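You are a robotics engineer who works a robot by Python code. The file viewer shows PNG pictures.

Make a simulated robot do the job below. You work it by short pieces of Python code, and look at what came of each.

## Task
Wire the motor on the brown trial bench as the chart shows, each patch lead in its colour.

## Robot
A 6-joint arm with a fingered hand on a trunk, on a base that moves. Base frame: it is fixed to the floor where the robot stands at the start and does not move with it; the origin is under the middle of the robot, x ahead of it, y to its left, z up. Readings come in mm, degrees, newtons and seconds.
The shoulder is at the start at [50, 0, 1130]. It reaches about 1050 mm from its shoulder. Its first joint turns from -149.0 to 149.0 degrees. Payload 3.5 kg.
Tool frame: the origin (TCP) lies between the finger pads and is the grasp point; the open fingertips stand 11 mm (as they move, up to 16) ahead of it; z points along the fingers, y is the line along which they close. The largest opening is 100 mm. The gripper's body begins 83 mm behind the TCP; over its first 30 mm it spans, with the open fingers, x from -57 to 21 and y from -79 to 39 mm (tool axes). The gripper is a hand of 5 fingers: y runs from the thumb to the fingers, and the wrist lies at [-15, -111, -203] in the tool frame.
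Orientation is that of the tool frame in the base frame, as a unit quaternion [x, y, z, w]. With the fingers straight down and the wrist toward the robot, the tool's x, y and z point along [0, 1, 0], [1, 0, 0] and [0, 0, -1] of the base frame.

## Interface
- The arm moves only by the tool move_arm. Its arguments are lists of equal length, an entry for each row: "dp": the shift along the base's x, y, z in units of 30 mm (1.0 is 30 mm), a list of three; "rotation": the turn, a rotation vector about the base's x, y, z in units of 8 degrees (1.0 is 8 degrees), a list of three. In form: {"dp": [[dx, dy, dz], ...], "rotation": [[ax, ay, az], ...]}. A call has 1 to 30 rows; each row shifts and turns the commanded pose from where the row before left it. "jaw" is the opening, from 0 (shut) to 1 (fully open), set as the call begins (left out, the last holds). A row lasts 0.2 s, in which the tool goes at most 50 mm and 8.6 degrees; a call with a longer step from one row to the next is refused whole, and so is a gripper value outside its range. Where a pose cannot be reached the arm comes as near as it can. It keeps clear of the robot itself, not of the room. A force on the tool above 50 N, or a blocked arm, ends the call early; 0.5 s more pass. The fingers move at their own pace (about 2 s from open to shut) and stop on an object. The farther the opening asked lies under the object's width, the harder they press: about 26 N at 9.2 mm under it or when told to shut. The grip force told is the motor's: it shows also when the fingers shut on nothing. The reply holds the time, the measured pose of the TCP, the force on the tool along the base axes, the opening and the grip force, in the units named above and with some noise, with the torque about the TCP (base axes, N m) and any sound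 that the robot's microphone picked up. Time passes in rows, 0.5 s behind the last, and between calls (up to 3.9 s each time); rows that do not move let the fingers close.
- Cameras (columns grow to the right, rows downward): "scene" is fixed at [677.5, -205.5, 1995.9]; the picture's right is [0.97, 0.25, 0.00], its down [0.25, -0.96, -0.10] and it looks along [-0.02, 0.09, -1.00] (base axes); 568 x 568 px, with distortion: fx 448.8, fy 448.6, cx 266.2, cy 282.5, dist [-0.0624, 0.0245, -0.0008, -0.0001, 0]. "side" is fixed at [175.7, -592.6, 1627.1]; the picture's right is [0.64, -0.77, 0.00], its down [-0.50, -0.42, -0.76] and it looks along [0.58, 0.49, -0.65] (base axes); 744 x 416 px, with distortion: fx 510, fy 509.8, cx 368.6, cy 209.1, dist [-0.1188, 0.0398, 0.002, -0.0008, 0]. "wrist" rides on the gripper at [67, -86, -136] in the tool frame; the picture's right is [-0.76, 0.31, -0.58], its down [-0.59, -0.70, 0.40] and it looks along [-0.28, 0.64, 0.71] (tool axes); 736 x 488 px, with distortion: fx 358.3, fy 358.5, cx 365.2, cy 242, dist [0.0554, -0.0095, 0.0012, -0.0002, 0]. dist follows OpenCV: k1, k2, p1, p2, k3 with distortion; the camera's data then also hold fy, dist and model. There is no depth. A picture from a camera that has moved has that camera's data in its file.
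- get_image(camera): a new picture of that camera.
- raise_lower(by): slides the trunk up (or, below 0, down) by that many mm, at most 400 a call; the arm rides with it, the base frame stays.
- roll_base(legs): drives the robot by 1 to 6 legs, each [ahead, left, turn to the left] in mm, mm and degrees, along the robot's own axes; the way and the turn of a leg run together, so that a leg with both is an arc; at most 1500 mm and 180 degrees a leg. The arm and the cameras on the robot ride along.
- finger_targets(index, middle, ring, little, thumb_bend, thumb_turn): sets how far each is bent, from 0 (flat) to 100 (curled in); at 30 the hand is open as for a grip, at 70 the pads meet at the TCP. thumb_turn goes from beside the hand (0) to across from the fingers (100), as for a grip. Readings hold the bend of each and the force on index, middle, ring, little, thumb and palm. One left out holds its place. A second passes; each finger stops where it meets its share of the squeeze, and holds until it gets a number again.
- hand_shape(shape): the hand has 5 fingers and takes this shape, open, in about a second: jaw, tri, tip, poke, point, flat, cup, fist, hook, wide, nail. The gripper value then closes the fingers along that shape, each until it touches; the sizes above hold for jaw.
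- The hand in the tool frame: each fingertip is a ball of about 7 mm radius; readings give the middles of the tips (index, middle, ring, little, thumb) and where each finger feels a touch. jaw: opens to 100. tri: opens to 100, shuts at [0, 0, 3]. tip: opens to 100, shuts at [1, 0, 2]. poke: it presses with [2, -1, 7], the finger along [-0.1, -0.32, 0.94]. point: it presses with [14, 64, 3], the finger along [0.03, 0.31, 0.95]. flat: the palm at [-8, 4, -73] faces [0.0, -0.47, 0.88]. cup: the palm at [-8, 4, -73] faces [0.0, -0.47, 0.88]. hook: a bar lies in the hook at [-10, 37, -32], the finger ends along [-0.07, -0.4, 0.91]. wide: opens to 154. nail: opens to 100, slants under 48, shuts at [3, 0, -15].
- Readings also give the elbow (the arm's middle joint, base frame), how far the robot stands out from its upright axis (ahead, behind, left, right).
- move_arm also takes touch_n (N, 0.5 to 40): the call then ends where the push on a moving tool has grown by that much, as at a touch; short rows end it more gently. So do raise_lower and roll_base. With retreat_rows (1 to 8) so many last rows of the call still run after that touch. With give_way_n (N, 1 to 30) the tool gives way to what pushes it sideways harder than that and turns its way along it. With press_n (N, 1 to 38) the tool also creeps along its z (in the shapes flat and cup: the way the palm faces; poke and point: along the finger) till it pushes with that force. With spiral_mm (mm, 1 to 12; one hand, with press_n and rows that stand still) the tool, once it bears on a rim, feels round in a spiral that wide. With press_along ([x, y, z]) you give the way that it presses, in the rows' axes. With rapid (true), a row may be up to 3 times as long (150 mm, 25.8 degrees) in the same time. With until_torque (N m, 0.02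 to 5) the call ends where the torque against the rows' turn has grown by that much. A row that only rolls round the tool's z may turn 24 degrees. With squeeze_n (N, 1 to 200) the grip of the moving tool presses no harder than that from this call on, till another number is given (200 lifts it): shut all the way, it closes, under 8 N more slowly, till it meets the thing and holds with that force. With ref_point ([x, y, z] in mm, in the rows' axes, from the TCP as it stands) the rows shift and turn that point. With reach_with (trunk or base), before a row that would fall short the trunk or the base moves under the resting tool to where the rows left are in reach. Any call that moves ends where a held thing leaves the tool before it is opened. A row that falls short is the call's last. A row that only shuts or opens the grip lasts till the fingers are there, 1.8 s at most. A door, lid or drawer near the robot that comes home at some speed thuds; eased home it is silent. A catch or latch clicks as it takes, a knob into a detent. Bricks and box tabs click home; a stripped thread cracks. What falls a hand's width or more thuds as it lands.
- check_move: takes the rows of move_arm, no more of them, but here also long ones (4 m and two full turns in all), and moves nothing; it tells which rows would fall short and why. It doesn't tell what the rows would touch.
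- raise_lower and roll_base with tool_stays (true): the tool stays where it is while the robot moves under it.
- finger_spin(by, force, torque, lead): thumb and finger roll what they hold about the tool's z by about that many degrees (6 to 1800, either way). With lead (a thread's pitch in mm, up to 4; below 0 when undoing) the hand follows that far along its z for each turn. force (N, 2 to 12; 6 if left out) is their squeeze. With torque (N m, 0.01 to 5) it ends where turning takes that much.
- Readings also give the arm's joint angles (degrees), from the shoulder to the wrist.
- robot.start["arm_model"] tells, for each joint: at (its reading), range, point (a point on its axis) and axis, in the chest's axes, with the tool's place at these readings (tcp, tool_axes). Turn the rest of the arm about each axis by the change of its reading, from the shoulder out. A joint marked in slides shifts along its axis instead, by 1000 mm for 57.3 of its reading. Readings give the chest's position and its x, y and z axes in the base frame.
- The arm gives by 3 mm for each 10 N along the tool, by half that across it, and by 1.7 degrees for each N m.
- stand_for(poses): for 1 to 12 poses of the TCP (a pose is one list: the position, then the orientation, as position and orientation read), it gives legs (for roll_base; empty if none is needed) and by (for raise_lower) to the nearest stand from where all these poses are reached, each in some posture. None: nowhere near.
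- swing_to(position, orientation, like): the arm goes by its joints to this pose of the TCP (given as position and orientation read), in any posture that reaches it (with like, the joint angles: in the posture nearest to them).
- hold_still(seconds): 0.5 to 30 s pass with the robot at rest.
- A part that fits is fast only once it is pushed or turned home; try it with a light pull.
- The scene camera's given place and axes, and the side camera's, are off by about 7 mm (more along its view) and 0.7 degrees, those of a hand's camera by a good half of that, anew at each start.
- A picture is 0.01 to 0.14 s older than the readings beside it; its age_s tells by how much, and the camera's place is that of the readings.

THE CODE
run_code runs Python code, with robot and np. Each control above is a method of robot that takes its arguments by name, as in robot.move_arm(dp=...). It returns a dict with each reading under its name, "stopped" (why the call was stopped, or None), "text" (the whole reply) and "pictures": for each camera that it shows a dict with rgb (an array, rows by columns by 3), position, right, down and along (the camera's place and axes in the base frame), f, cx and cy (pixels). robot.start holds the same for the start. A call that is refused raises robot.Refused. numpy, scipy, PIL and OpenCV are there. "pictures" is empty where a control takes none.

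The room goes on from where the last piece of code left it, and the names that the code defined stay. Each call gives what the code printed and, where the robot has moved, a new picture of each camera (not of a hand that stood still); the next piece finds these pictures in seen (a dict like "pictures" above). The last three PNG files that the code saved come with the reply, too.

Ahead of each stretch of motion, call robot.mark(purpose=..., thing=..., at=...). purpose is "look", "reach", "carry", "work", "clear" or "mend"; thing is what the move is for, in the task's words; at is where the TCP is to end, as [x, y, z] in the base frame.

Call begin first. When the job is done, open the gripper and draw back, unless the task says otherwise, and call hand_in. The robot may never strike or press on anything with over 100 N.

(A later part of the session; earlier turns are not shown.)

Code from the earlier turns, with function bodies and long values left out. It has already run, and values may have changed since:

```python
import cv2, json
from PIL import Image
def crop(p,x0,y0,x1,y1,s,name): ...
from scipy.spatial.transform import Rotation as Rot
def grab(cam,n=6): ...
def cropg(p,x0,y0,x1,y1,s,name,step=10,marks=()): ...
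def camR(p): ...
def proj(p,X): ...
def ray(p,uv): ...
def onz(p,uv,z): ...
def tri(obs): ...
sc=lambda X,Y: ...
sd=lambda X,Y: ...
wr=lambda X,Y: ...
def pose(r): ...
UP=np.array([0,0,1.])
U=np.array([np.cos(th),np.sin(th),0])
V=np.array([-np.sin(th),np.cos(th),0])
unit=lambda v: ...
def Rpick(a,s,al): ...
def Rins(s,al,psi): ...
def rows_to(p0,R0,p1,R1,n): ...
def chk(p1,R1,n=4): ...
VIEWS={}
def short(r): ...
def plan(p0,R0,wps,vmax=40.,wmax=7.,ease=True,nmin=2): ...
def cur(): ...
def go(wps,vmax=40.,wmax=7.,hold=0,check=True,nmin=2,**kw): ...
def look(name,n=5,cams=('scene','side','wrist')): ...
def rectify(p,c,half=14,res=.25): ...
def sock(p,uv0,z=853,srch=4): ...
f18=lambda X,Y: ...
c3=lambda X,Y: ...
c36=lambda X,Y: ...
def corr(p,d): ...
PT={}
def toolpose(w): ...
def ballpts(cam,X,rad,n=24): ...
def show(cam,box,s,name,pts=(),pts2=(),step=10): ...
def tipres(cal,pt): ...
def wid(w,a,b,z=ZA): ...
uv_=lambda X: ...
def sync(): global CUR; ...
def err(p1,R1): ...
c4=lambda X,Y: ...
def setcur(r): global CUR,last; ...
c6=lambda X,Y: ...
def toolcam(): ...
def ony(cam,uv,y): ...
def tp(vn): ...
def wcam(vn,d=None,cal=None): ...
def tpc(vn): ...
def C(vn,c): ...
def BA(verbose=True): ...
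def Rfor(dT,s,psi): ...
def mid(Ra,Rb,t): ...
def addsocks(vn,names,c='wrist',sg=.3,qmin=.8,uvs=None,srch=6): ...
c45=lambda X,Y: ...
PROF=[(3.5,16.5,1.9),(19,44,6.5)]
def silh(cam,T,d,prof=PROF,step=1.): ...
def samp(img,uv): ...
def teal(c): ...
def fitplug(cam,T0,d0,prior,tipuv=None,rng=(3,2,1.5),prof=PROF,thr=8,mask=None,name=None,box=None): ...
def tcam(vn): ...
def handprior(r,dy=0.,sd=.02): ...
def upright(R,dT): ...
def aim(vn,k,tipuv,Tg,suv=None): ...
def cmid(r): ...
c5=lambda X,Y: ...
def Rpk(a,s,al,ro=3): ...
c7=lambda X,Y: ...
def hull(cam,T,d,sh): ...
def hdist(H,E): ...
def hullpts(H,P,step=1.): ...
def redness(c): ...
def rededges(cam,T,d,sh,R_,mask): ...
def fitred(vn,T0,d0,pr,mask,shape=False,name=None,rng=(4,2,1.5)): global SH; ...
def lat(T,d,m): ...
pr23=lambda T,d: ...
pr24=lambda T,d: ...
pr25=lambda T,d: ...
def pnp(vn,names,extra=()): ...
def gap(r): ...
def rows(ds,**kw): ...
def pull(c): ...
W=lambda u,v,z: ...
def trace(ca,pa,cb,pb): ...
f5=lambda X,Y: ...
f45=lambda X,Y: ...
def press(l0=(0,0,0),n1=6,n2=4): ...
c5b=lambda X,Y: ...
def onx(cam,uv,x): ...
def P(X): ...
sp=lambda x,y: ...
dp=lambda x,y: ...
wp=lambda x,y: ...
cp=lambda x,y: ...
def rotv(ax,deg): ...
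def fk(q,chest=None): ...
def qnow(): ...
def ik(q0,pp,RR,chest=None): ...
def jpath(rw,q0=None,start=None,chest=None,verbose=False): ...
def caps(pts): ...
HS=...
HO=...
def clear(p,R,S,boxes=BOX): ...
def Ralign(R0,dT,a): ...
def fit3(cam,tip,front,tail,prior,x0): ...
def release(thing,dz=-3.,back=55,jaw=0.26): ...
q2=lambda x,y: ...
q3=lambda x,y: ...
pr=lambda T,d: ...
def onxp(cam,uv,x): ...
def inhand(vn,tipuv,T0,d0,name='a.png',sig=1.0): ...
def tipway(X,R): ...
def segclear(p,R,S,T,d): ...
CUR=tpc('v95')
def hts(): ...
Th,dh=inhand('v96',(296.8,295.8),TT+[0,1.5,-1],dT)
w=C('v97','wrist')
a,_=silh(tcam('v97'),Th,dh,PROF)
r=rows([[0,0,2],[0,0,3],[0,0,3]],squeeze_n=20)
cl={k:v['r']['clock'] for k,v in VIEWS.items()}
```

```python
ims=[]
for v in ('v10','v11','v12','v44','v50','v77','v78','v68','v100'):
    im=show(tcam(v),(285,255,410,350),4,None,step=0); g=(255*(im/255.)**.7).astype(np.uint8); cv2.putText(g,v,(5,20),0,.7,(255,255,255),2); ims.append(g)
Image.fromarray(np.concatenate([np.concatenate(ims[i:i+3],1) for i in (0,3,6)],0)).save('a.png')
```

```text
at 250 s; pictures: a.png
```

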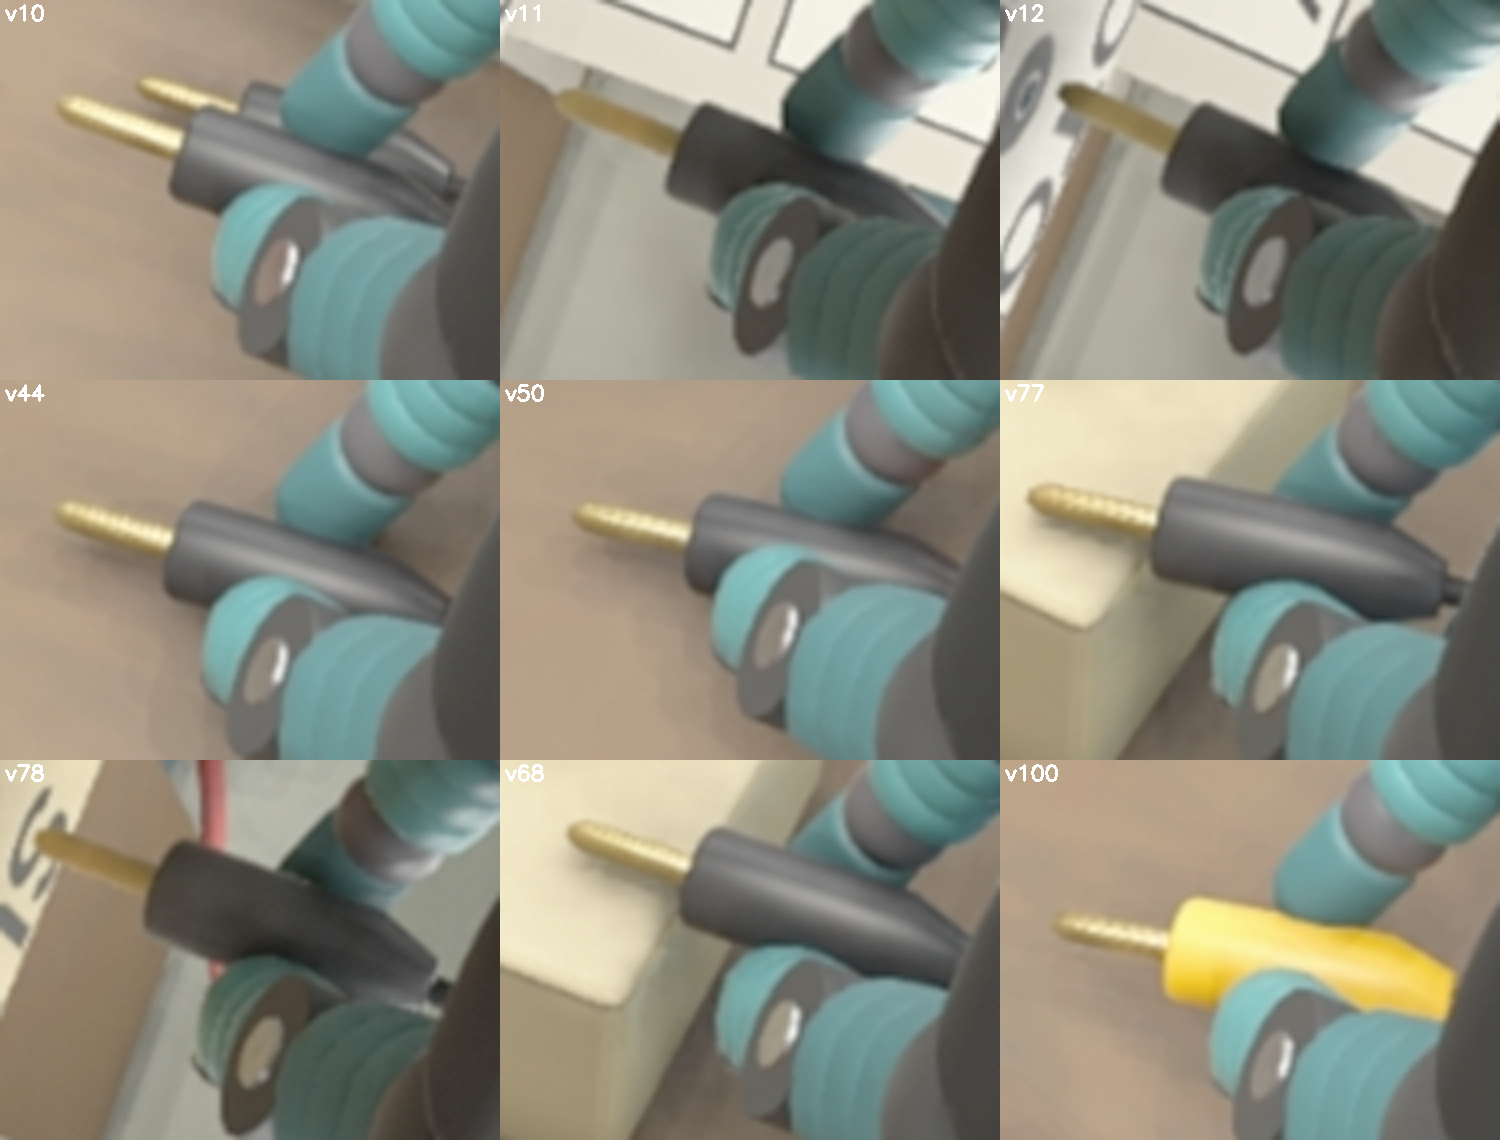

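```python
Th,dh=inhand('v100',(297.8,295.3),Th,dh,name=None)
dh=unit([0.765,-0.04,0.643])
p0,R0=CUR
Ri=Rfor(dh,1,38); S_=PT['MR']; pi_=S_+[0,0,14]-Ri@Th
wps=[tipway(W(688,104,843),mid(R0,Ri,.35)),tipway(W(708,101,850),mid(R0,Ri,.8)),tipway(W(735,100,905),Ri),tipway(W(772,99,932),Ri),tipway(W(806,99,925),Ri),(pi_,Ri)]
rw=plan(p0,R0,wps,26,6); Q=jpath(rw); print(robot.check_move(**rw)['text'])
pp,RR=p0,R0
for d_,r_ in zip(rw['dp'],rw['rotation']):
    pp=pp+np.array(d_)*30; RR=Rot.from_rotvec(np.array(r_)*8,degrees=True).as_matrix()@RR
    print('tip',P(pp+RR@Th),clear(pp,RR,HS).round())
```

```text
fit tip [22.97  0.73 28.31] dir [ 0.76 -0.07  0.65] n 45 dr [-0.2 -0.1]
index tip s 33.8 y 9.9 out -5.0
thumb tip s 33.8 y -12.4 out -6.0
index touch s 34.8 y 6.3 out -3.6
thumb touch s 33.9 y -6.1 out -3.9
alpha 40.20463501571969
rows 22 min|J6| 28.1 max step [1.8 2.4 1.6 8.3 3.4 3.7] slide 4.1 10.7 end [  3.  82.   9. -37. -28. -18.]
every row is in reach
fingertips at the last pose, as now bent (base frame): [[814.0, -110.0, 907.0], [774.0, -90.0, 946.0], [771.0, -96.0, 961.0], [773.0, -96.0, 973.0], [794.0, -118.0, 908.0]]
tip [677.4 106.3 841.9] [319. 106.  26. 356. 199.  55.  22.]
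tip [679.2 106.  842.1] [318. 104.  27. 354. 197.  55.  25.]
tip [681.2 105.7 842.3] [317. 102.  29. 353. 194.  58.  29.]
tip [683.3 105.3 842.5] [316. 100.  31. 349. 190.  60.  31.]
tip [685.5 104.7 842.7] [313.  98.  35. 345. 187.  62.  34.]
tip [688. 104. 843.] [309.  96.  38. 340. 183.  63.  37.]
tip [690.4 103.4 843. ] [304.  93.  41. 336. 179.  65.  39.]
tip [692.6 103.  842.8] [300.  91.  44. 329. 175.  68.  41.]
tip [694.8 102.9 842.6] [294.  88.  47. 322. 171.  72.  43.]
tip [697.3 102.7 842.9] [287.  85.  49. 314. 166.  77.  44.]
tip [700.1 102.5 843.9] [280.  82.  49. 307. 162.  82.  46.]
tip [703.5 102.  846. ] [272.  80.  49. 300. 158.  87.  49.]
tip [707.6 101.1 849.6] [266.  79.  48. 294. 154.  93.  54.]
tip [713.3 100.3 860.3] [261.  82.  51. 289. 150.  94.  64.]
tip [721.6 100.  880.2] [260.  91.  61. 284. 148.  92.  84.]
tip [732.2 100.  901. ] [258.  99.  74. 280. 148.  94. 105.]
tip [747.7 100.4 919.5] [262. 109.  86. 280. 149.  93. 123.]
tip [770.7  99.  932. ] [266. 119.  96. 280. 149.  89. 135.]
tip [799.3  99.  928.3] [263. 116.  92. 273. 139.  79. 132.]
tip [807.6  98.9 917.4] [257. 107.  81. 268. 130.  70. 121.]
tip [809.2  98.8 891. ] [245.  85.  55. 260. 112.  55.  95.]
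tip [809.4  98.8 873.5] [238.  69.  37. 255. 102.  50.  77.]
at 250 s; pictures: scene, wrist, side
```

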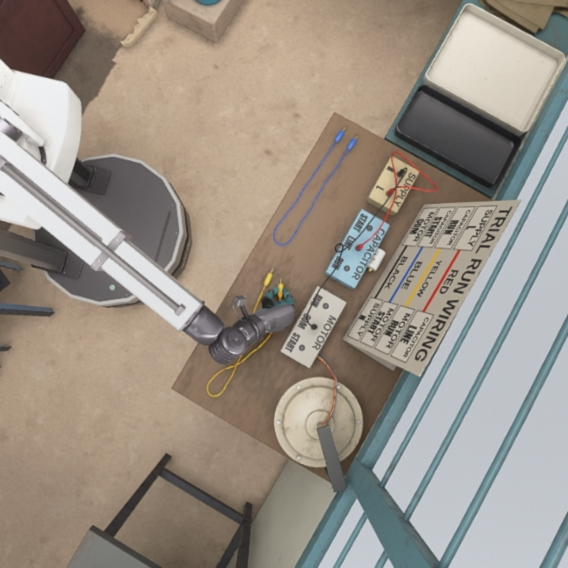

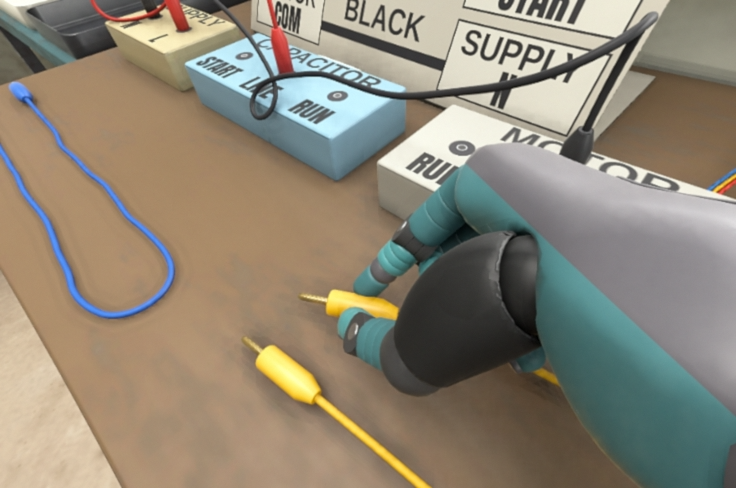

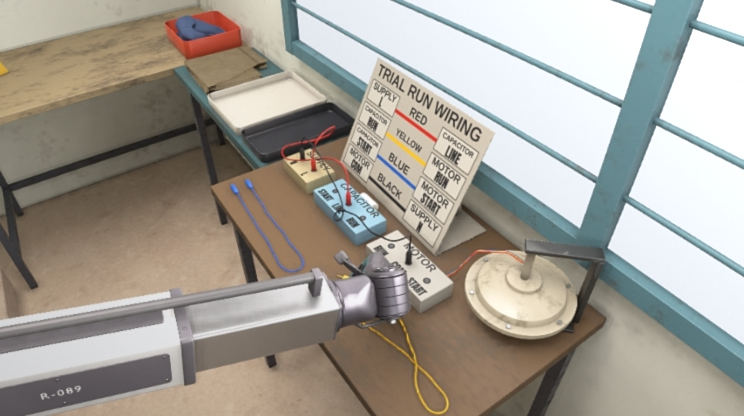

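```python
robot.mark(purpose='carry',thing='yellow patch lead',at=list(pi_))
r=go(wps,26,6)
look('v101',5)
w=C('v101','wrist'); a,_=silh(tcam('v101'),Th,dh,PROF)
show(w,(230,220,420,370),6,'a.png',a,[proj(w,PT['MR'])])
s_=C('v101','side'); c=proj(s_,PT['MR']); show(s_,(c[0]-60,c[1]-70,c[0]+60,c[1]+30),9,'b.png',[c],[proj(s_,CUR[0]+CUR[1]@Th)])
```

```text
t 254.0 pos [782.4, -106.0, 965.1] F [-0.8, -0.2, -0.3] M [0.01, 0.02, 0.0] w 0.1 grip 16.1 ff [0.0, 0.0, 0.0, 0.0, 0.0, 0.0] stop stopped in row 21: the held thing left the tool; the commanded pose is now the measured one
  tips [2.4, 6.7, 1.3] [0.0, -2.8, 2.3] J [2.4, 87.5, 0.0, 7.4, -32.6, -33.1, -22.9] trunk [-625.0, 85.0]
   ["joints allow a turn about the tool's z of: [180.0, -160.0]", 'stopped in row 21: the held thing left the tool; the commanded pose is now the measured one']
at 254 s; pictures: scene, wrist, side, a.png, b.png
```

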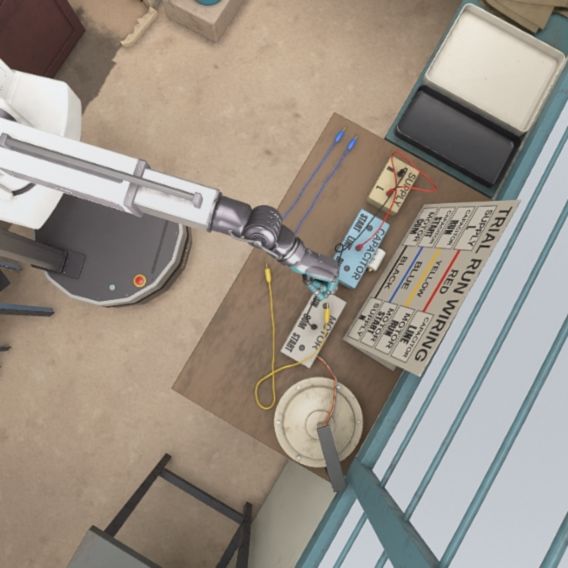

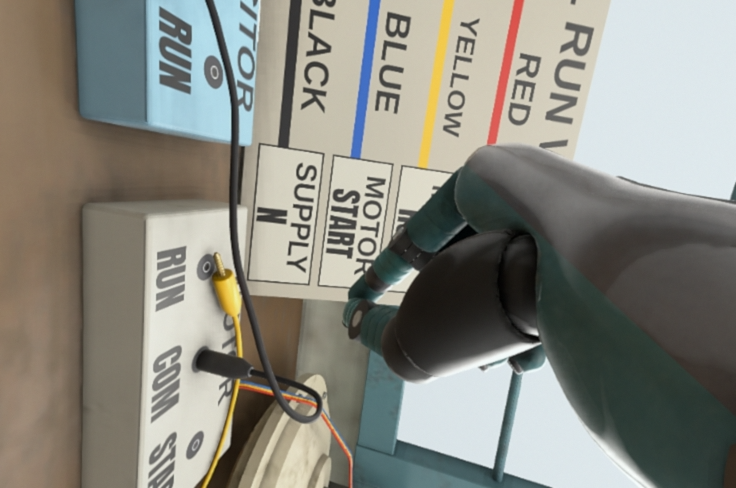

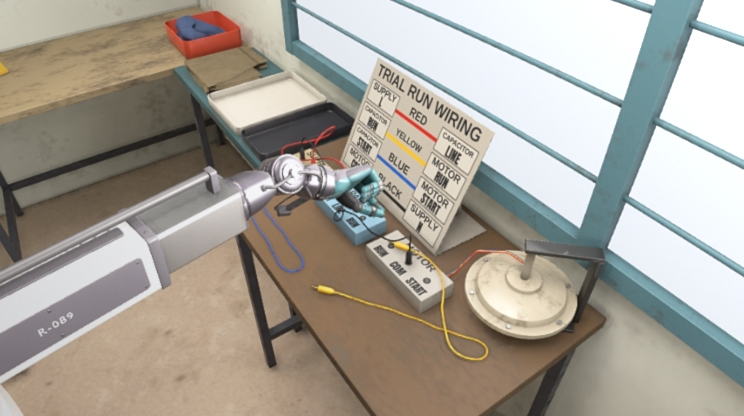

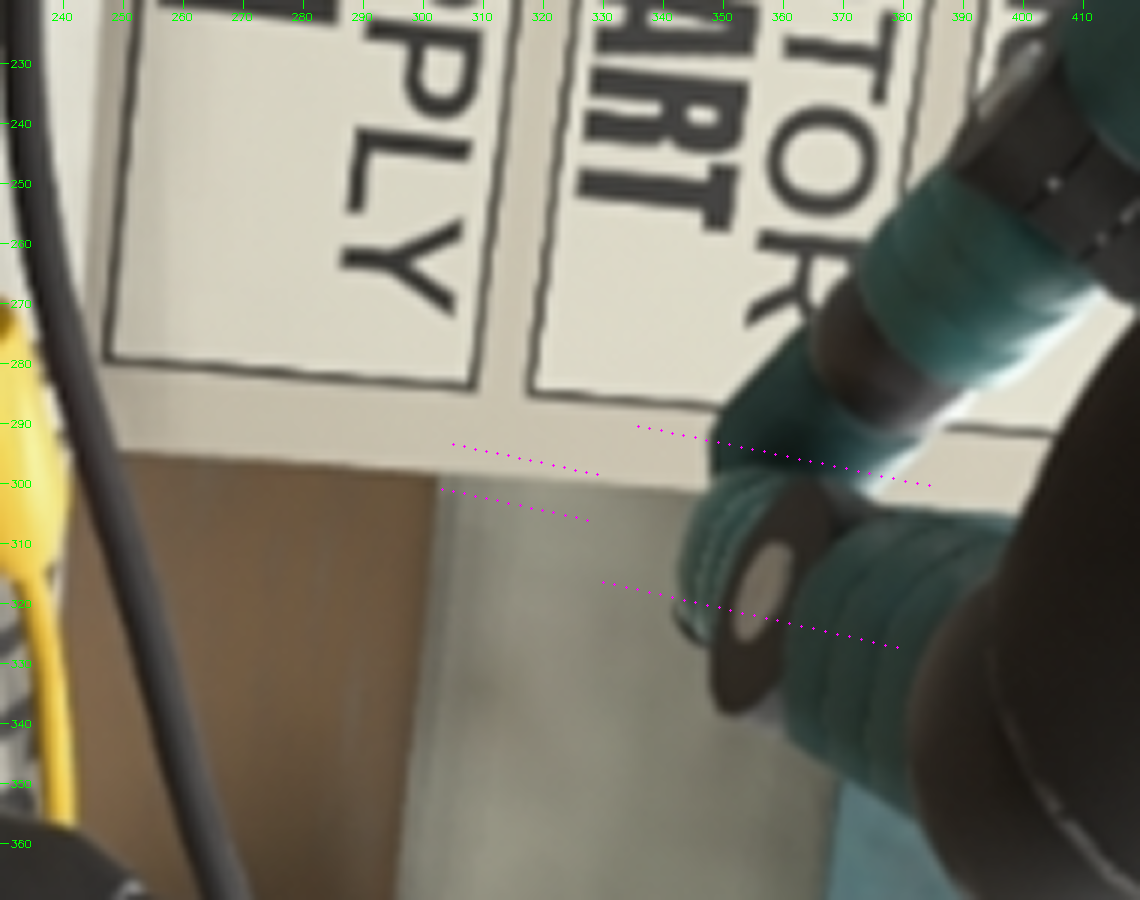

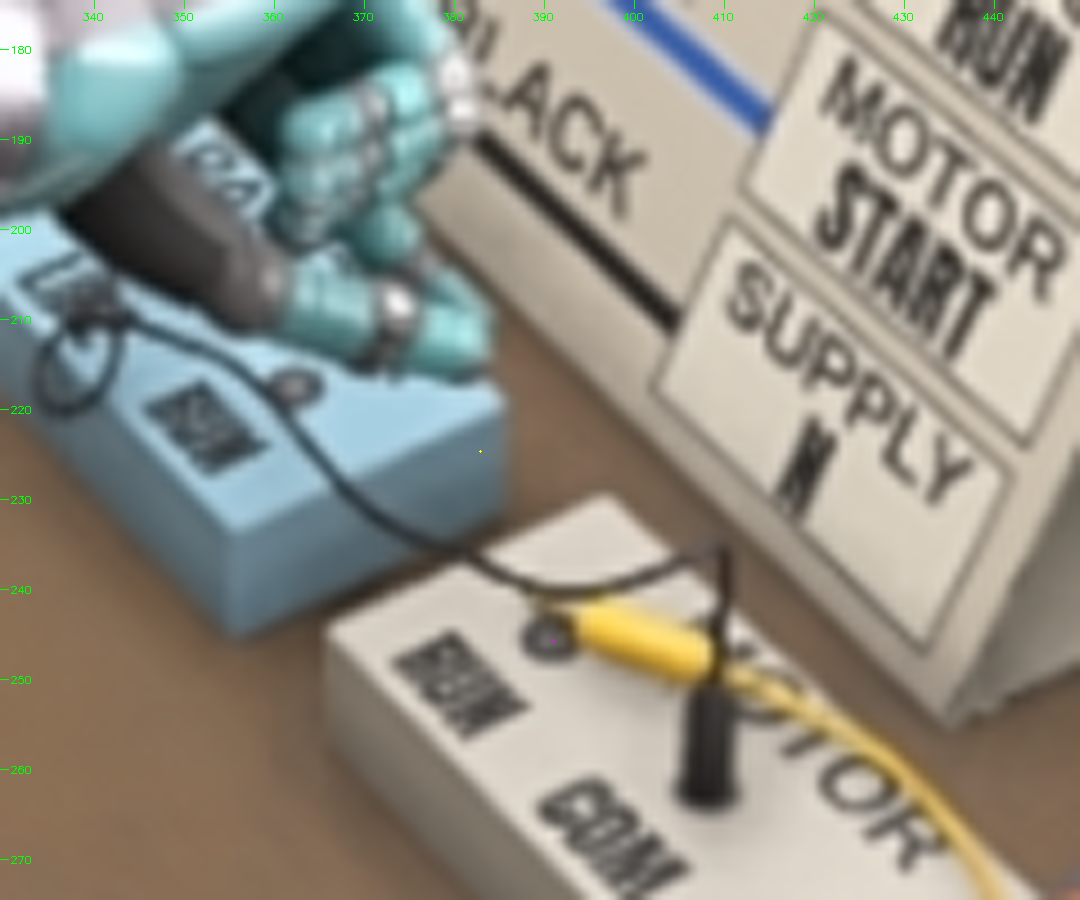

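```python
pnp('v101',['CR','MS'])
w=C('v101','wrist'); ZB=859.5+6.2
show(w,(180,230,280,380),7,'a.png')
show(w,(60,90,280,230),5,'b.png',[proj(w,W(u,v,859.5)) for u in range(767,853,3) for v in (131,177)])
sc=C('v101','scene'); c=proj(sc,PT['MR']); show(sc,(c[0]-75,c[1]-45,c[0]+55,c[1]+115),7,'c.png')
```

```text
CR [-0.96  0.41] 0.74
MS [-0.73  1.49] 0.96
pose fix [ 0.51  0.26  0.02  0.03 -0.06  0.07]
at 254 s; pictures: a.png, b.png, c.png
```

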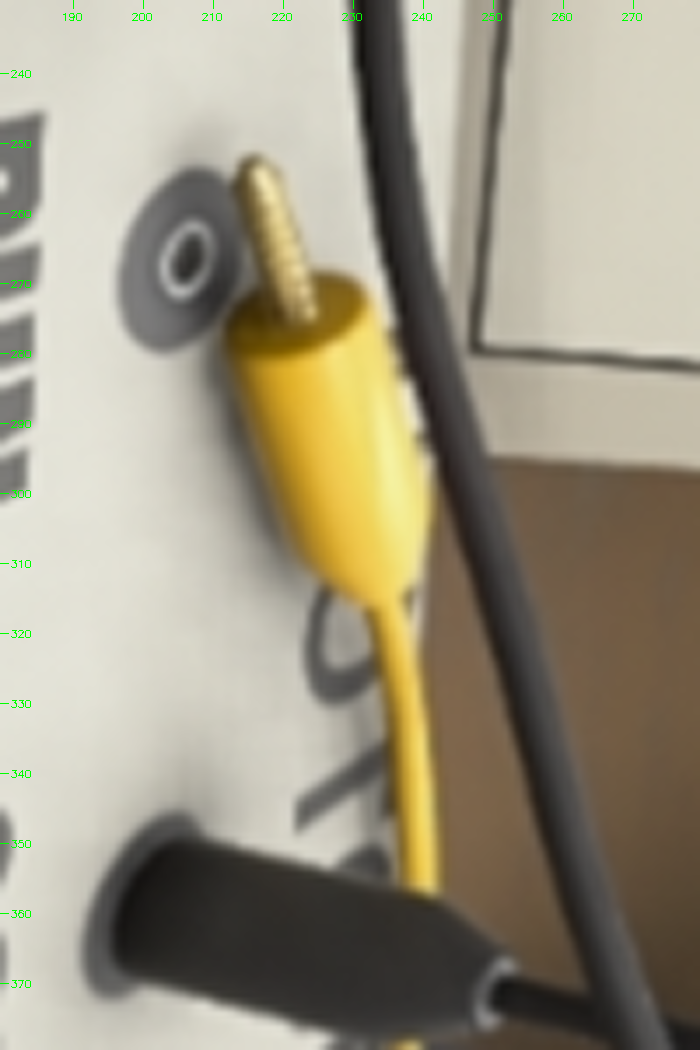

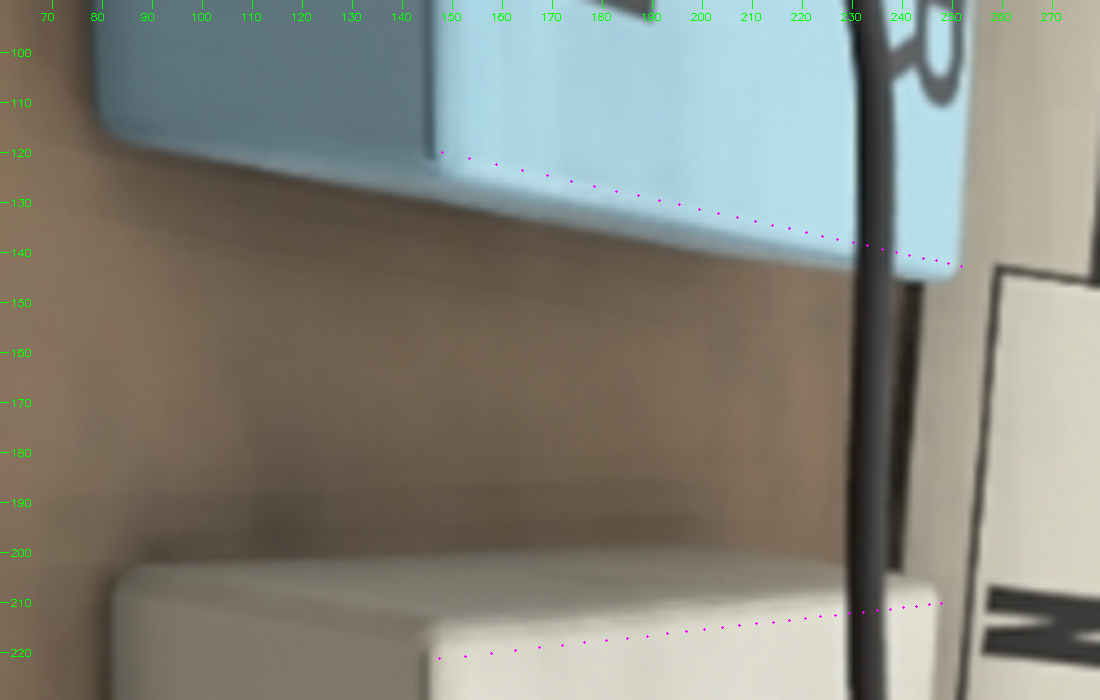

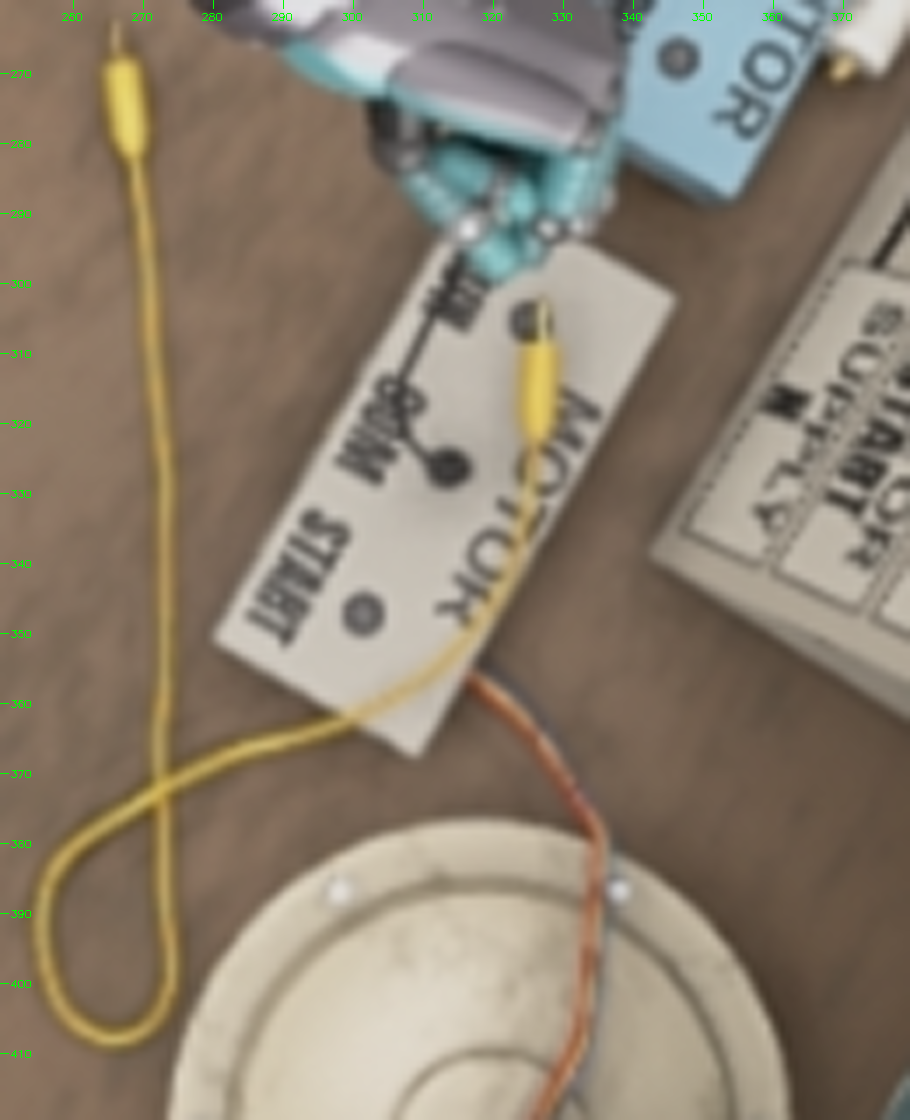

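```python
prB=lambda T,d:np.r_[(T[2]-17.8*d[2]-ZB)/.4,d[2]/.03]
ta=onz(w,np.array([215.8,252.]),ZB); tb=onz(w,np.array([234.5,312.]),ZB); print(P(ta),P(tb),np.linalg.norm(ta-tb))
for uv in ((327.3,302.5),(326.3,322.5)): print('scene',P(onz(sc,np.array(uv),ZB)))
T1,d1=fitplug(w,ta,unit(ta-tb),prB,tipuv=np.array([215.6,251.6]),name='a.png')
print(P(T1),P(d1*100))
for nm,uv in (('chart corner',(342.5,338)),): print(nm,P(onz(sc,np.array(uv),820.)))
print(np.round(HO,1).tolist())
```

```text
[809.8 109.2 865.7] [833.3  62.7 865.7] 52.09857821450996
scene [809.7 107.7 865.7]
scene [831.9  62.9 865.7]
fit tip [ 810.22 -109.57  865.65] dir [-0.21  0.98 -0.  ] n 69 dr [-0.39 -0.24]
[810.2 109.5 865.6] [-46.5  88.5  -0.2]
chart corner [893.   52.3 820. ]
[[-9.0, 25.0, -72.0, 9.0], [-9.0, 27.0, -60.8, 9.1], [-9.0, 29.0, -49.5, 9.2], [-9.0, 31.0, -38.2, 9.4], [-9.0, 33.0, -27.0, 9.5], [-9.0, 33.0, -27.0, 9.5], [-9.0, 26.8, -27.8, 8.9], [-9.0, 20.5, -28.5, 8.2], [-9.0, 14.2, -29.2, 7.6], [-9.0, 8.0, -30.0, 7.0], [-9.0, 8.0, -30.0, 7.0], [-9.0, 3.0, -30.5, 7.0], [-9.0, -2.0, -31.0, 7.0], [-9.0, -7.0, -31.5, 7.0], [-9.0, -12.0, -32.0, 7.0], [-29.0, 20.0, -75.0, 9.0], [-29.0, 20.0, -65.0, 9.0], [-29.0, 20.0, -55.0, 9.0], [-29.0, 20.0, -45.0, 9.0], [-29.0, 20.0, -35.0, 9.0], [-29.0, 20.0, -35.0, 9.0], [-27.8, 10.8, -36.2, 8.5], [-26.5, 1.5, -37.5, 8.0], [-25.2, -7.8, -38.8, 7.5], [-24.0, -17.0, -40.0, 7.0], [-45.0, 12.0, -80.0, 9.0], [-44.5, 11.2, -71.0, 9.0], [-44.0, 10.5, -62.0, 9.0], [-43.5, 9.8, -53.0, 9.0], [-43.0, 9.0, -44.0, 9.0], [-43.0, 9.0, -44.0, 9.0], [-40.5, 2.8, -45.2, 8.5], [-38.0, -3.5, -46.5, 8.0], [-35.5, -9.8, -47.8, 7.5], [-33.0, -16.0, -49.0, 7.0], [0.0, 20.5, 5.0, 7.0], [0.6, 20.9, 1.0, 6.9], [1.2, 21.2, -3.0, 6.8], [1.9, 21.6, -7.0, 6.6], [2.5, 22.0, -11.0, 6.5],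 [2.5, 22.0, -11.0, 6.5], [3.4, 23.2, -17.5, 7.2], [4.2, 24.5, -24.0, 8.0], [5.1, 25.8, -30.5, 8.8], [6.0, 27.0, -37.0, 9.5], [6.0, 27.0, -37.0, 9.5], [7.0, 25.8, -47.8, 10.1], [8.0, 24.5, -58.5, 10.8], [9.0, 23.2, -69.2, 11.4], [10.0, 22.0, -80.0, 12.0], [0.0, -22.0, 4.5, 8.0], [0.5, -24.0, -1.1, 8.4], [1.0, -26.0, -6.8, 8.8], [1.5, -28.0, -12.4, 9.1], [2.0, -30.0, -18.0, 9.5], [2.0, -30.0, -18.0, 9.5], [2.2, -33.0, -25.5, 10.4], [2.5, -36.0, -33.0, 11.2], [2.8, -39.0, -40.5, 12.1], [3.0, -42.0, -48.0, 13.0]]
at 254 s; pictures: a.png
```

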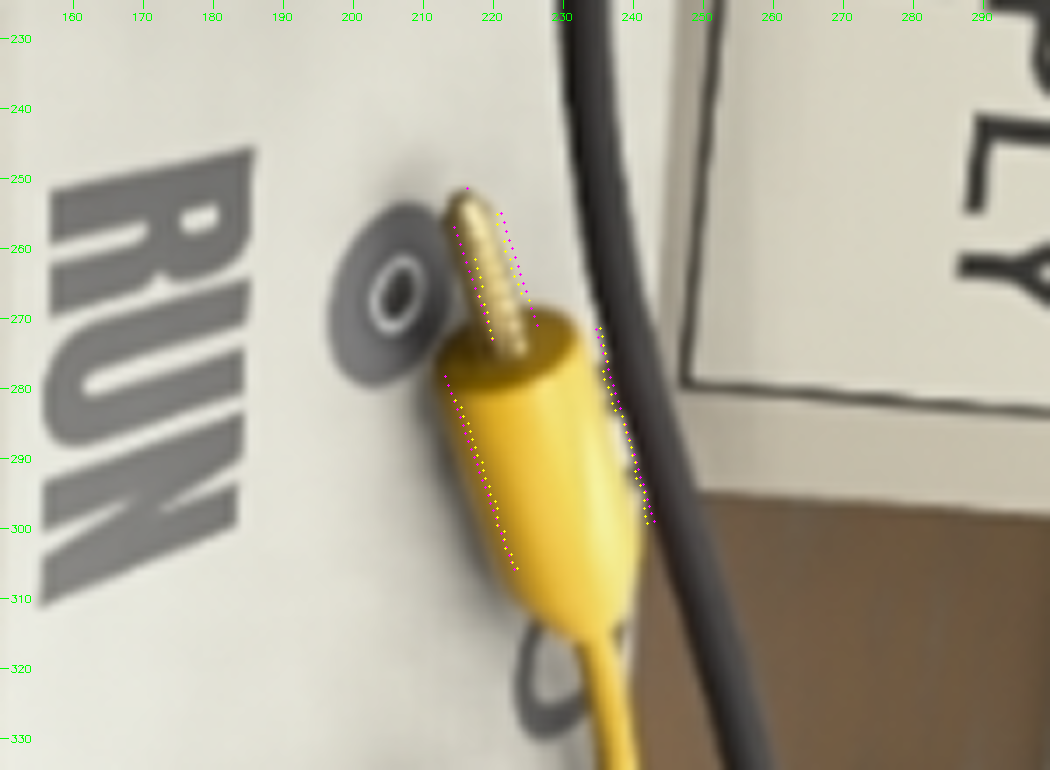

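```python
T1=W(809.8,108.8,ZB); d1=unit(-0.45*U+0.893*V)
AL=25; dT=np.array([np.cos(np.radians(AL)),0,np.sin(np.radians(AL))]); nT=np.array([-dT[2],0,dT[0]])
FP=np.array([0.5,1.5,3.])+3*nT; TT=FP+32*dT
Rg=Rpk(d1,1,AL,2.0); pg=T1-Rg@TT; print(pg,P(pg))
print(clear(pg,Rg,HO), segclear(pg,Rg,HO,PT['MC']-[0,0,17.8],-UP).min())
p0,R0=CUR; ph=pg+[0,0,26]
wps=[(pg+[0,0,105]-U*10+V*10,mid(R0,Rg,.6)),(pg+[0,0,80]+V*8,Rg),(ph,Rg)]
rw=plan(p0,R0,wps,28,7); Q=jpath(rw); print(robot.check_move(**rw)['text'])
pp,RR=p0,R0
for d_,r_ in zip(rw['dp'],rw['rotation']):
    pp=pp+np.array(d_)*30; RR=Rot.from_rotvec(np.array(r_)*8,degrees=True).as_matrix()@RR
    print('tcp',P(pp),'back',P(pp+RR@[-20,39,-85]),'wrist',P(pp+RR@[-15,-111,-203]),clear(pp,RR,HO).round()[[2,5]])
sd=C('v101','side')
for nm,a_,b_ in (('chart top right',(520,201),(494.5,132)),('chart top left',(520,201),(378,58)),):
    print(nm,[P(x) if i==0 else x for i,x in enumerate(tri([(sc,np.array(a_,float)),(sd,np.array(b_,float))]))])
print([P(x) if i==0 else x for i,x in enumerate(tri([(sc,np.array((420,376.))),(sd,np.array((494.5,132.)))]))])
```

```text
[ 814.97 -143.47  871.26] [823.8  78.1 871.3]
[303.93  81.11  -0.49 332.77 168.61   0.78  39.51] 4.722278052596259
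rows 14 min|J6| 33.1 max step [1.8 2.2 0.9 9.7 4.  4.4] slide 7.4 16.5 end [ 21.  86.  17.  39. -69. -32.]
every row is in reach
fingertips at the last pose, as now bent (base frame): [[822.0, -141.0, 897.0], [808.0, -174.0, 937.0], [808.0, -191.0, 938.0], [812.0, -202.0, 940.0], [813.0, -144.0, 895.0]]
tcp [785.2 103.  967.5] back [ 785.5  162.6 1042.2] wrist [ 610.1  141.5 1114.5] [96. 79.]
tcp [791.1  99.4 971.1] back [ 797.5  151.5 1051.1] wrist [ 627.   125.4 1132.8] [99. 78.]
tcp [796.6  96.3 973.6] back [ 809.3  140.2 1057.6] wrist [ 644.1  108.2 1147.8] [101.  78.]
tcp [801.7  93.5 975.1] back [ 820.7  128.9 1061.9] wrist [ 661.3   90.  1159.6] [103.  77.]
tcp [806.2  91.2 975.9] back [ 831.6  117.7 1064.2] wrist [ 678.4   71.3 1168.4] [103.  76.]
tcp [810.1  89.4 976.2] back [ 841.8  106.9 1064.7] wrist [ 695.2   52.2 1174.1] [104.  75.]
tcp [813.5  88.2 976.3] back [ 851.3   96.6 1063.7] wrist [ 711.4   33.2 1177. ] [104.  75.]
tcp [816.5  87.7 975.1] back [ 860.2   87.1 1060.1] wrist [ 727.1   14.5 1176.1] [103.  74.]
tcp [819.4  87.6 971.1] back [ 868.7   78.2 1052.5] wrist [ 742.3   -3.9 1169.7] [99. 71.]
tcp [821.8  87.5 964.7] back [ 876.2   69.7 1041.3] wrist [ 756.5  -22.1 1158.3] [93. 65.]
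tcp [823.4  86.8 956.2] back [ 882.5   61.  1026.8] wrist [ 769.3  -40.4 1142.4] [85. 58.]
tcp [824.   84.9 943.2] back [ 885.3   55.2 1010.4] wrist [ 775.2  -51.  1124.6] [71. 47.]
tcp [824.1  80.6 914.3] back [885.3  51.  981.4] wrist [ 775.2  -55.3 1095.7] [43. 23.]
tcp [823.8  78.1 897.3] back [885.1  48.4 964.4] wrist [ 775.   -57.8 1078.7] [26. 13.]
chart top right [array([1133.9,  351.8,  994.4]), [array([-7.9, 76.4]), array([-58.9, -30.7])]]
chart top left [array([1031.9,  464.5, 1097.2]), [array([-0.3, -0.6]), array([ 0.5, -0. ])]]
[array([1017.9,   47.2, 1098.1]), [array([-0.1, -0.2]), array([ 0.3, -0. ])]]
at 254 s; pictures: scene, wrist, side
```

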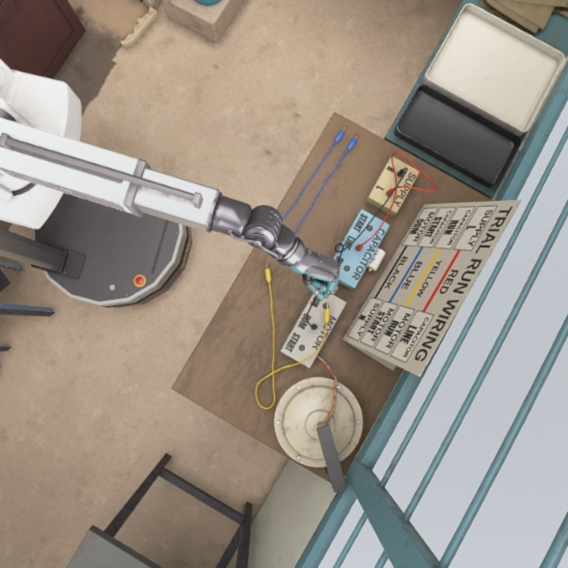

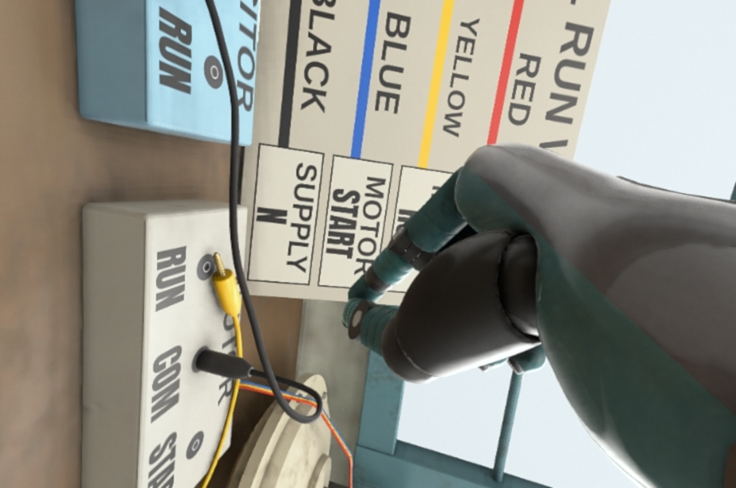

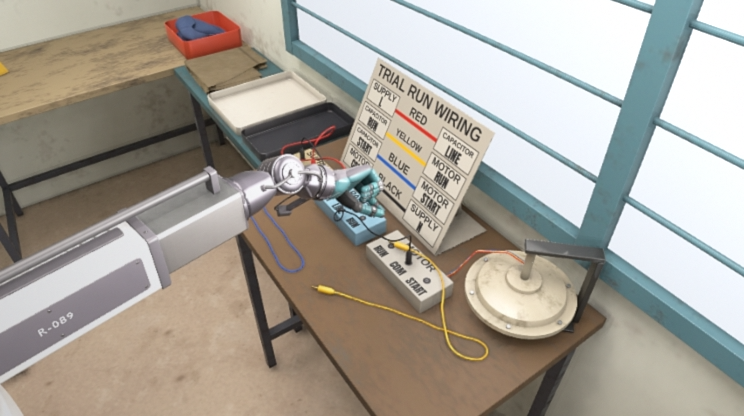

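```python
robot.mark(purpose='mend',thing='yellow patch lead',at=list(ph))
r=go(wps,28,7,jaw=0.25)
look('v102',5)
w=C('v102','wrist'); a,_=silh(w,T1,d1,PROF)
show(w,(250,230,450,400),5,'a.png',a)
s_=C('v102','side'); c=proj(s_,PT['MR']); show(s_,(c[0]-50,c[1]-60,c[0]+70,c[1]+50),8,'b.png')
```

```text
t 257.3 pos [818.1, -145.6, 898.0] F [-1.0, 0.4, -0.5] M [0.0, -0.01, 0.0] w 24.9 grip 0.0 ff [0.1, 0.1, 0.1, 0.0, 0.0, 0.0] stop None
  tips [-0.4, 20.1, 3.2] [0.1, -20.3, 2.5] J [20.7, 86.1, 0.0, 16.7, 39.6, -68.9, -32.2] trunk [-625.0, 85.0]
   ["joints allow a turn about the tool's z of: [90.0, -30.0]"]
at 257 s; pictures: scene, wrist, side, a.png, b.png
```

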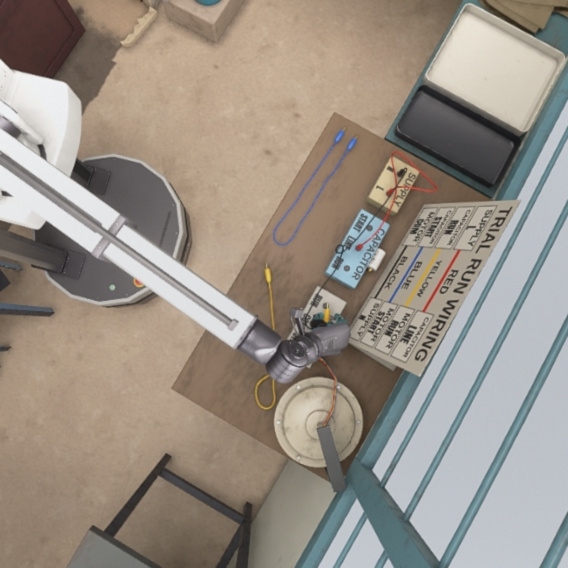

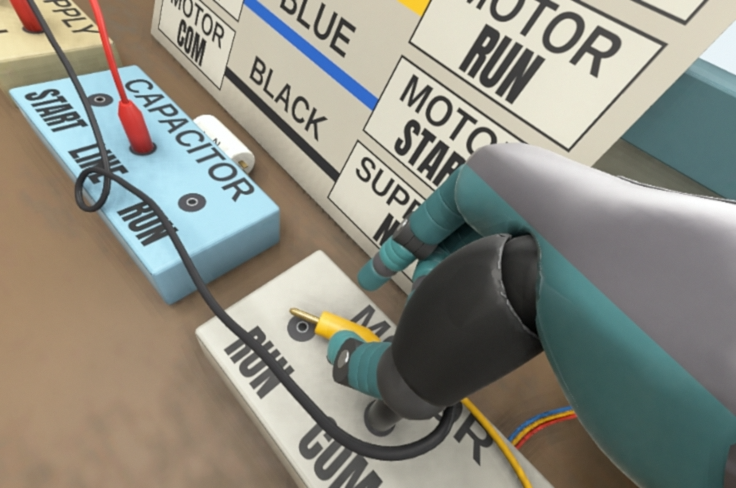

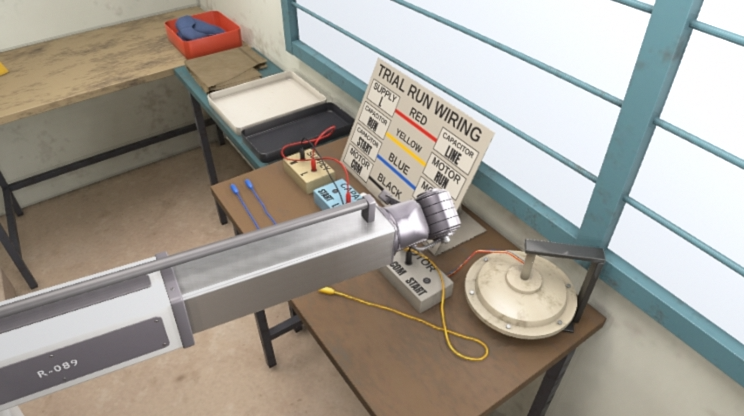

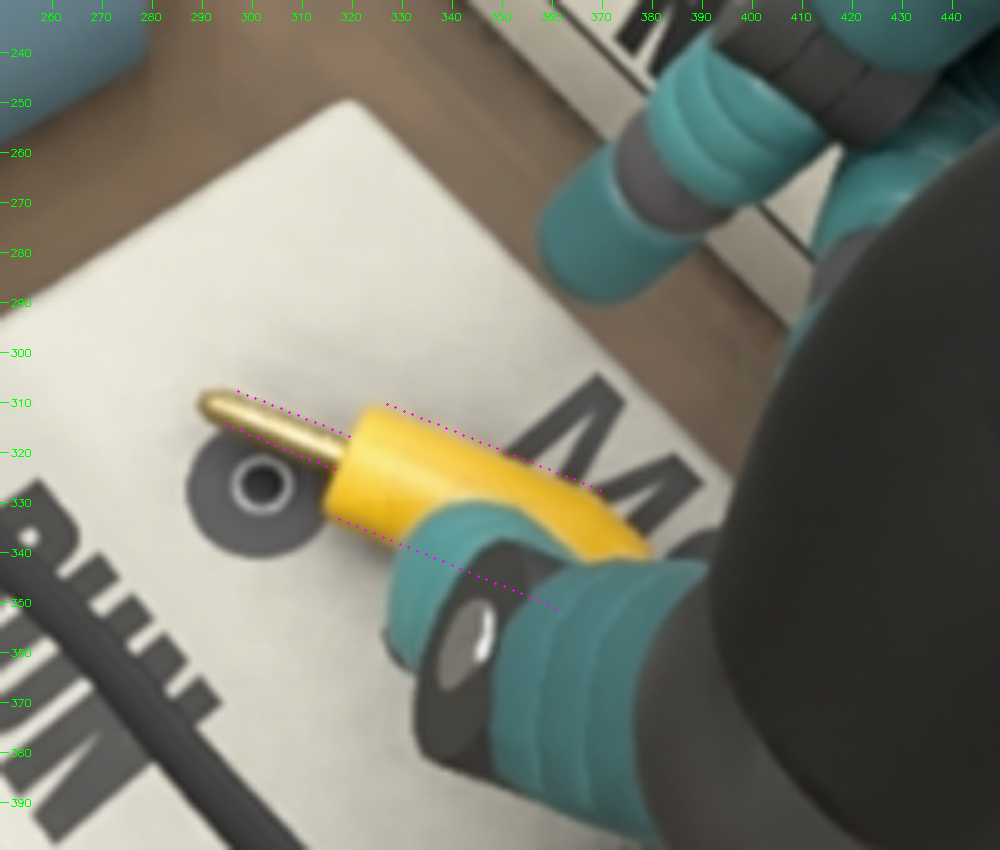

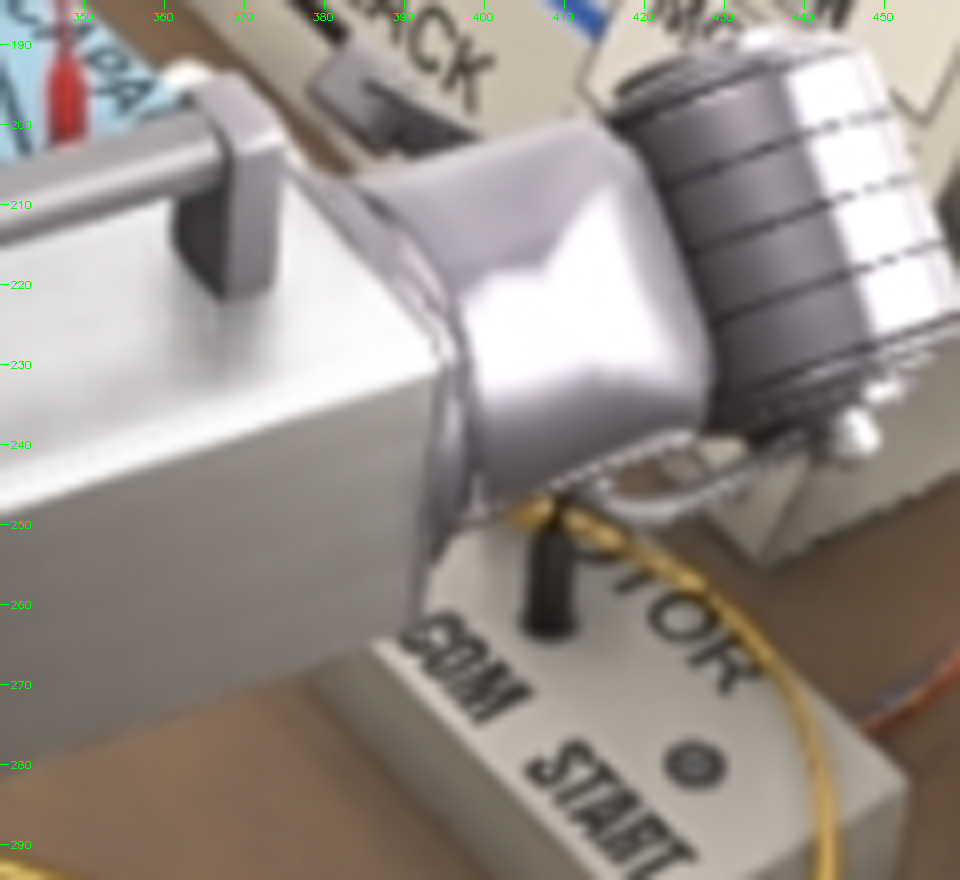

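```python
pnp('v102',['CR','CS'])
w=C('v102','wrist')
T1b,d1b=fitplug(w,T1,d1,prB,tipuv=np.array([289.2,309.3]),rng=(2,1.5))
print(P(T1b),P(d1b*100))
for nm,uv in (('motor back-left',(319.5,249.5)),('motor front-left',(195.5,332)),('cap back-right',(279.5,208)),('cap front-right',(152,277))): print(nm,P(onz(w,np.array(uv),859.5)))
CUR=tpc('v102'); T1=T1b
pg=T1-Rg@TT; print(pg,CUR[0])
robot.mark(purpose='mend',thing='yellow patch lead',at=list(pg))
r=go([(pg+[0,0,14],Rg),(pg+[0,0,-1.5],Rg)],vmax=4,touch_n=3)
hts()
look('v103',5)
w=C('v103','wrist'); a,_=silh(w,T1,d1,PROF)
show(w,(250,230,450,400),5,'a.png',a)
```

```text
CR [ 1.19 -0.7 ] 0.94
CS [ 0.23 -0.82] 0.7
pose fix [-0.54  0.18 -0.1  -0.01  0.03  0.08]
fit tip [ 809.74 -109.64  865.63] dir [-0.16  0.99 -0.  ] n 54 dr [-0.54 -0.07]
[809.8 109.3 865.6] [-41.5  91.   -0.3]
motor back-left [850.4 131.9 859.5]
motor front-left [767.4 130.6 859.5]
cap back-right [851.  174.1 859.5]
cap front-right [766.6 172.3 859.5]
[ 815.1  -142.95  871.18] [ 816.83 -145.43  897.66]
t 259.7 pos [814.9, -141.4, 872.2] F [-0.1, -0.3, 1.7] M [-0.01, 0.05, 0.0] w 23.1 grip 0.0 ff [0.0, 0.1, 0.1, 0.0, 2.5, 0.0] stop stopped in row 9: the force on the tool changed by as much as was asked; the commanded pose now lies on the row's line, as far along as the tool got
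  tips [-0.4, 20.1, 3.2] [0.5, -19.8, 2.8] J [20.5, 84.3, 0.0, 16.6, 39.9, -67.4, -33.3] trunk [-625.0, 85.0]
   ['touch: [-, -, -, -, [-4.8, -20.6, 12.3]]', "joints allow a turn about the tool's z of: [90.0, -30.0]", "stopped in row 9: the force on the tool changed by as much as was asked; the commanded pose now lies on the row's line, as far along as the tool got"]
y.z -1.7 tip heights 869.1 871.1 [None, None, None, None, np.float64(860.3)]
at 260 s; pictures: scene, wrist, side, a.png
```

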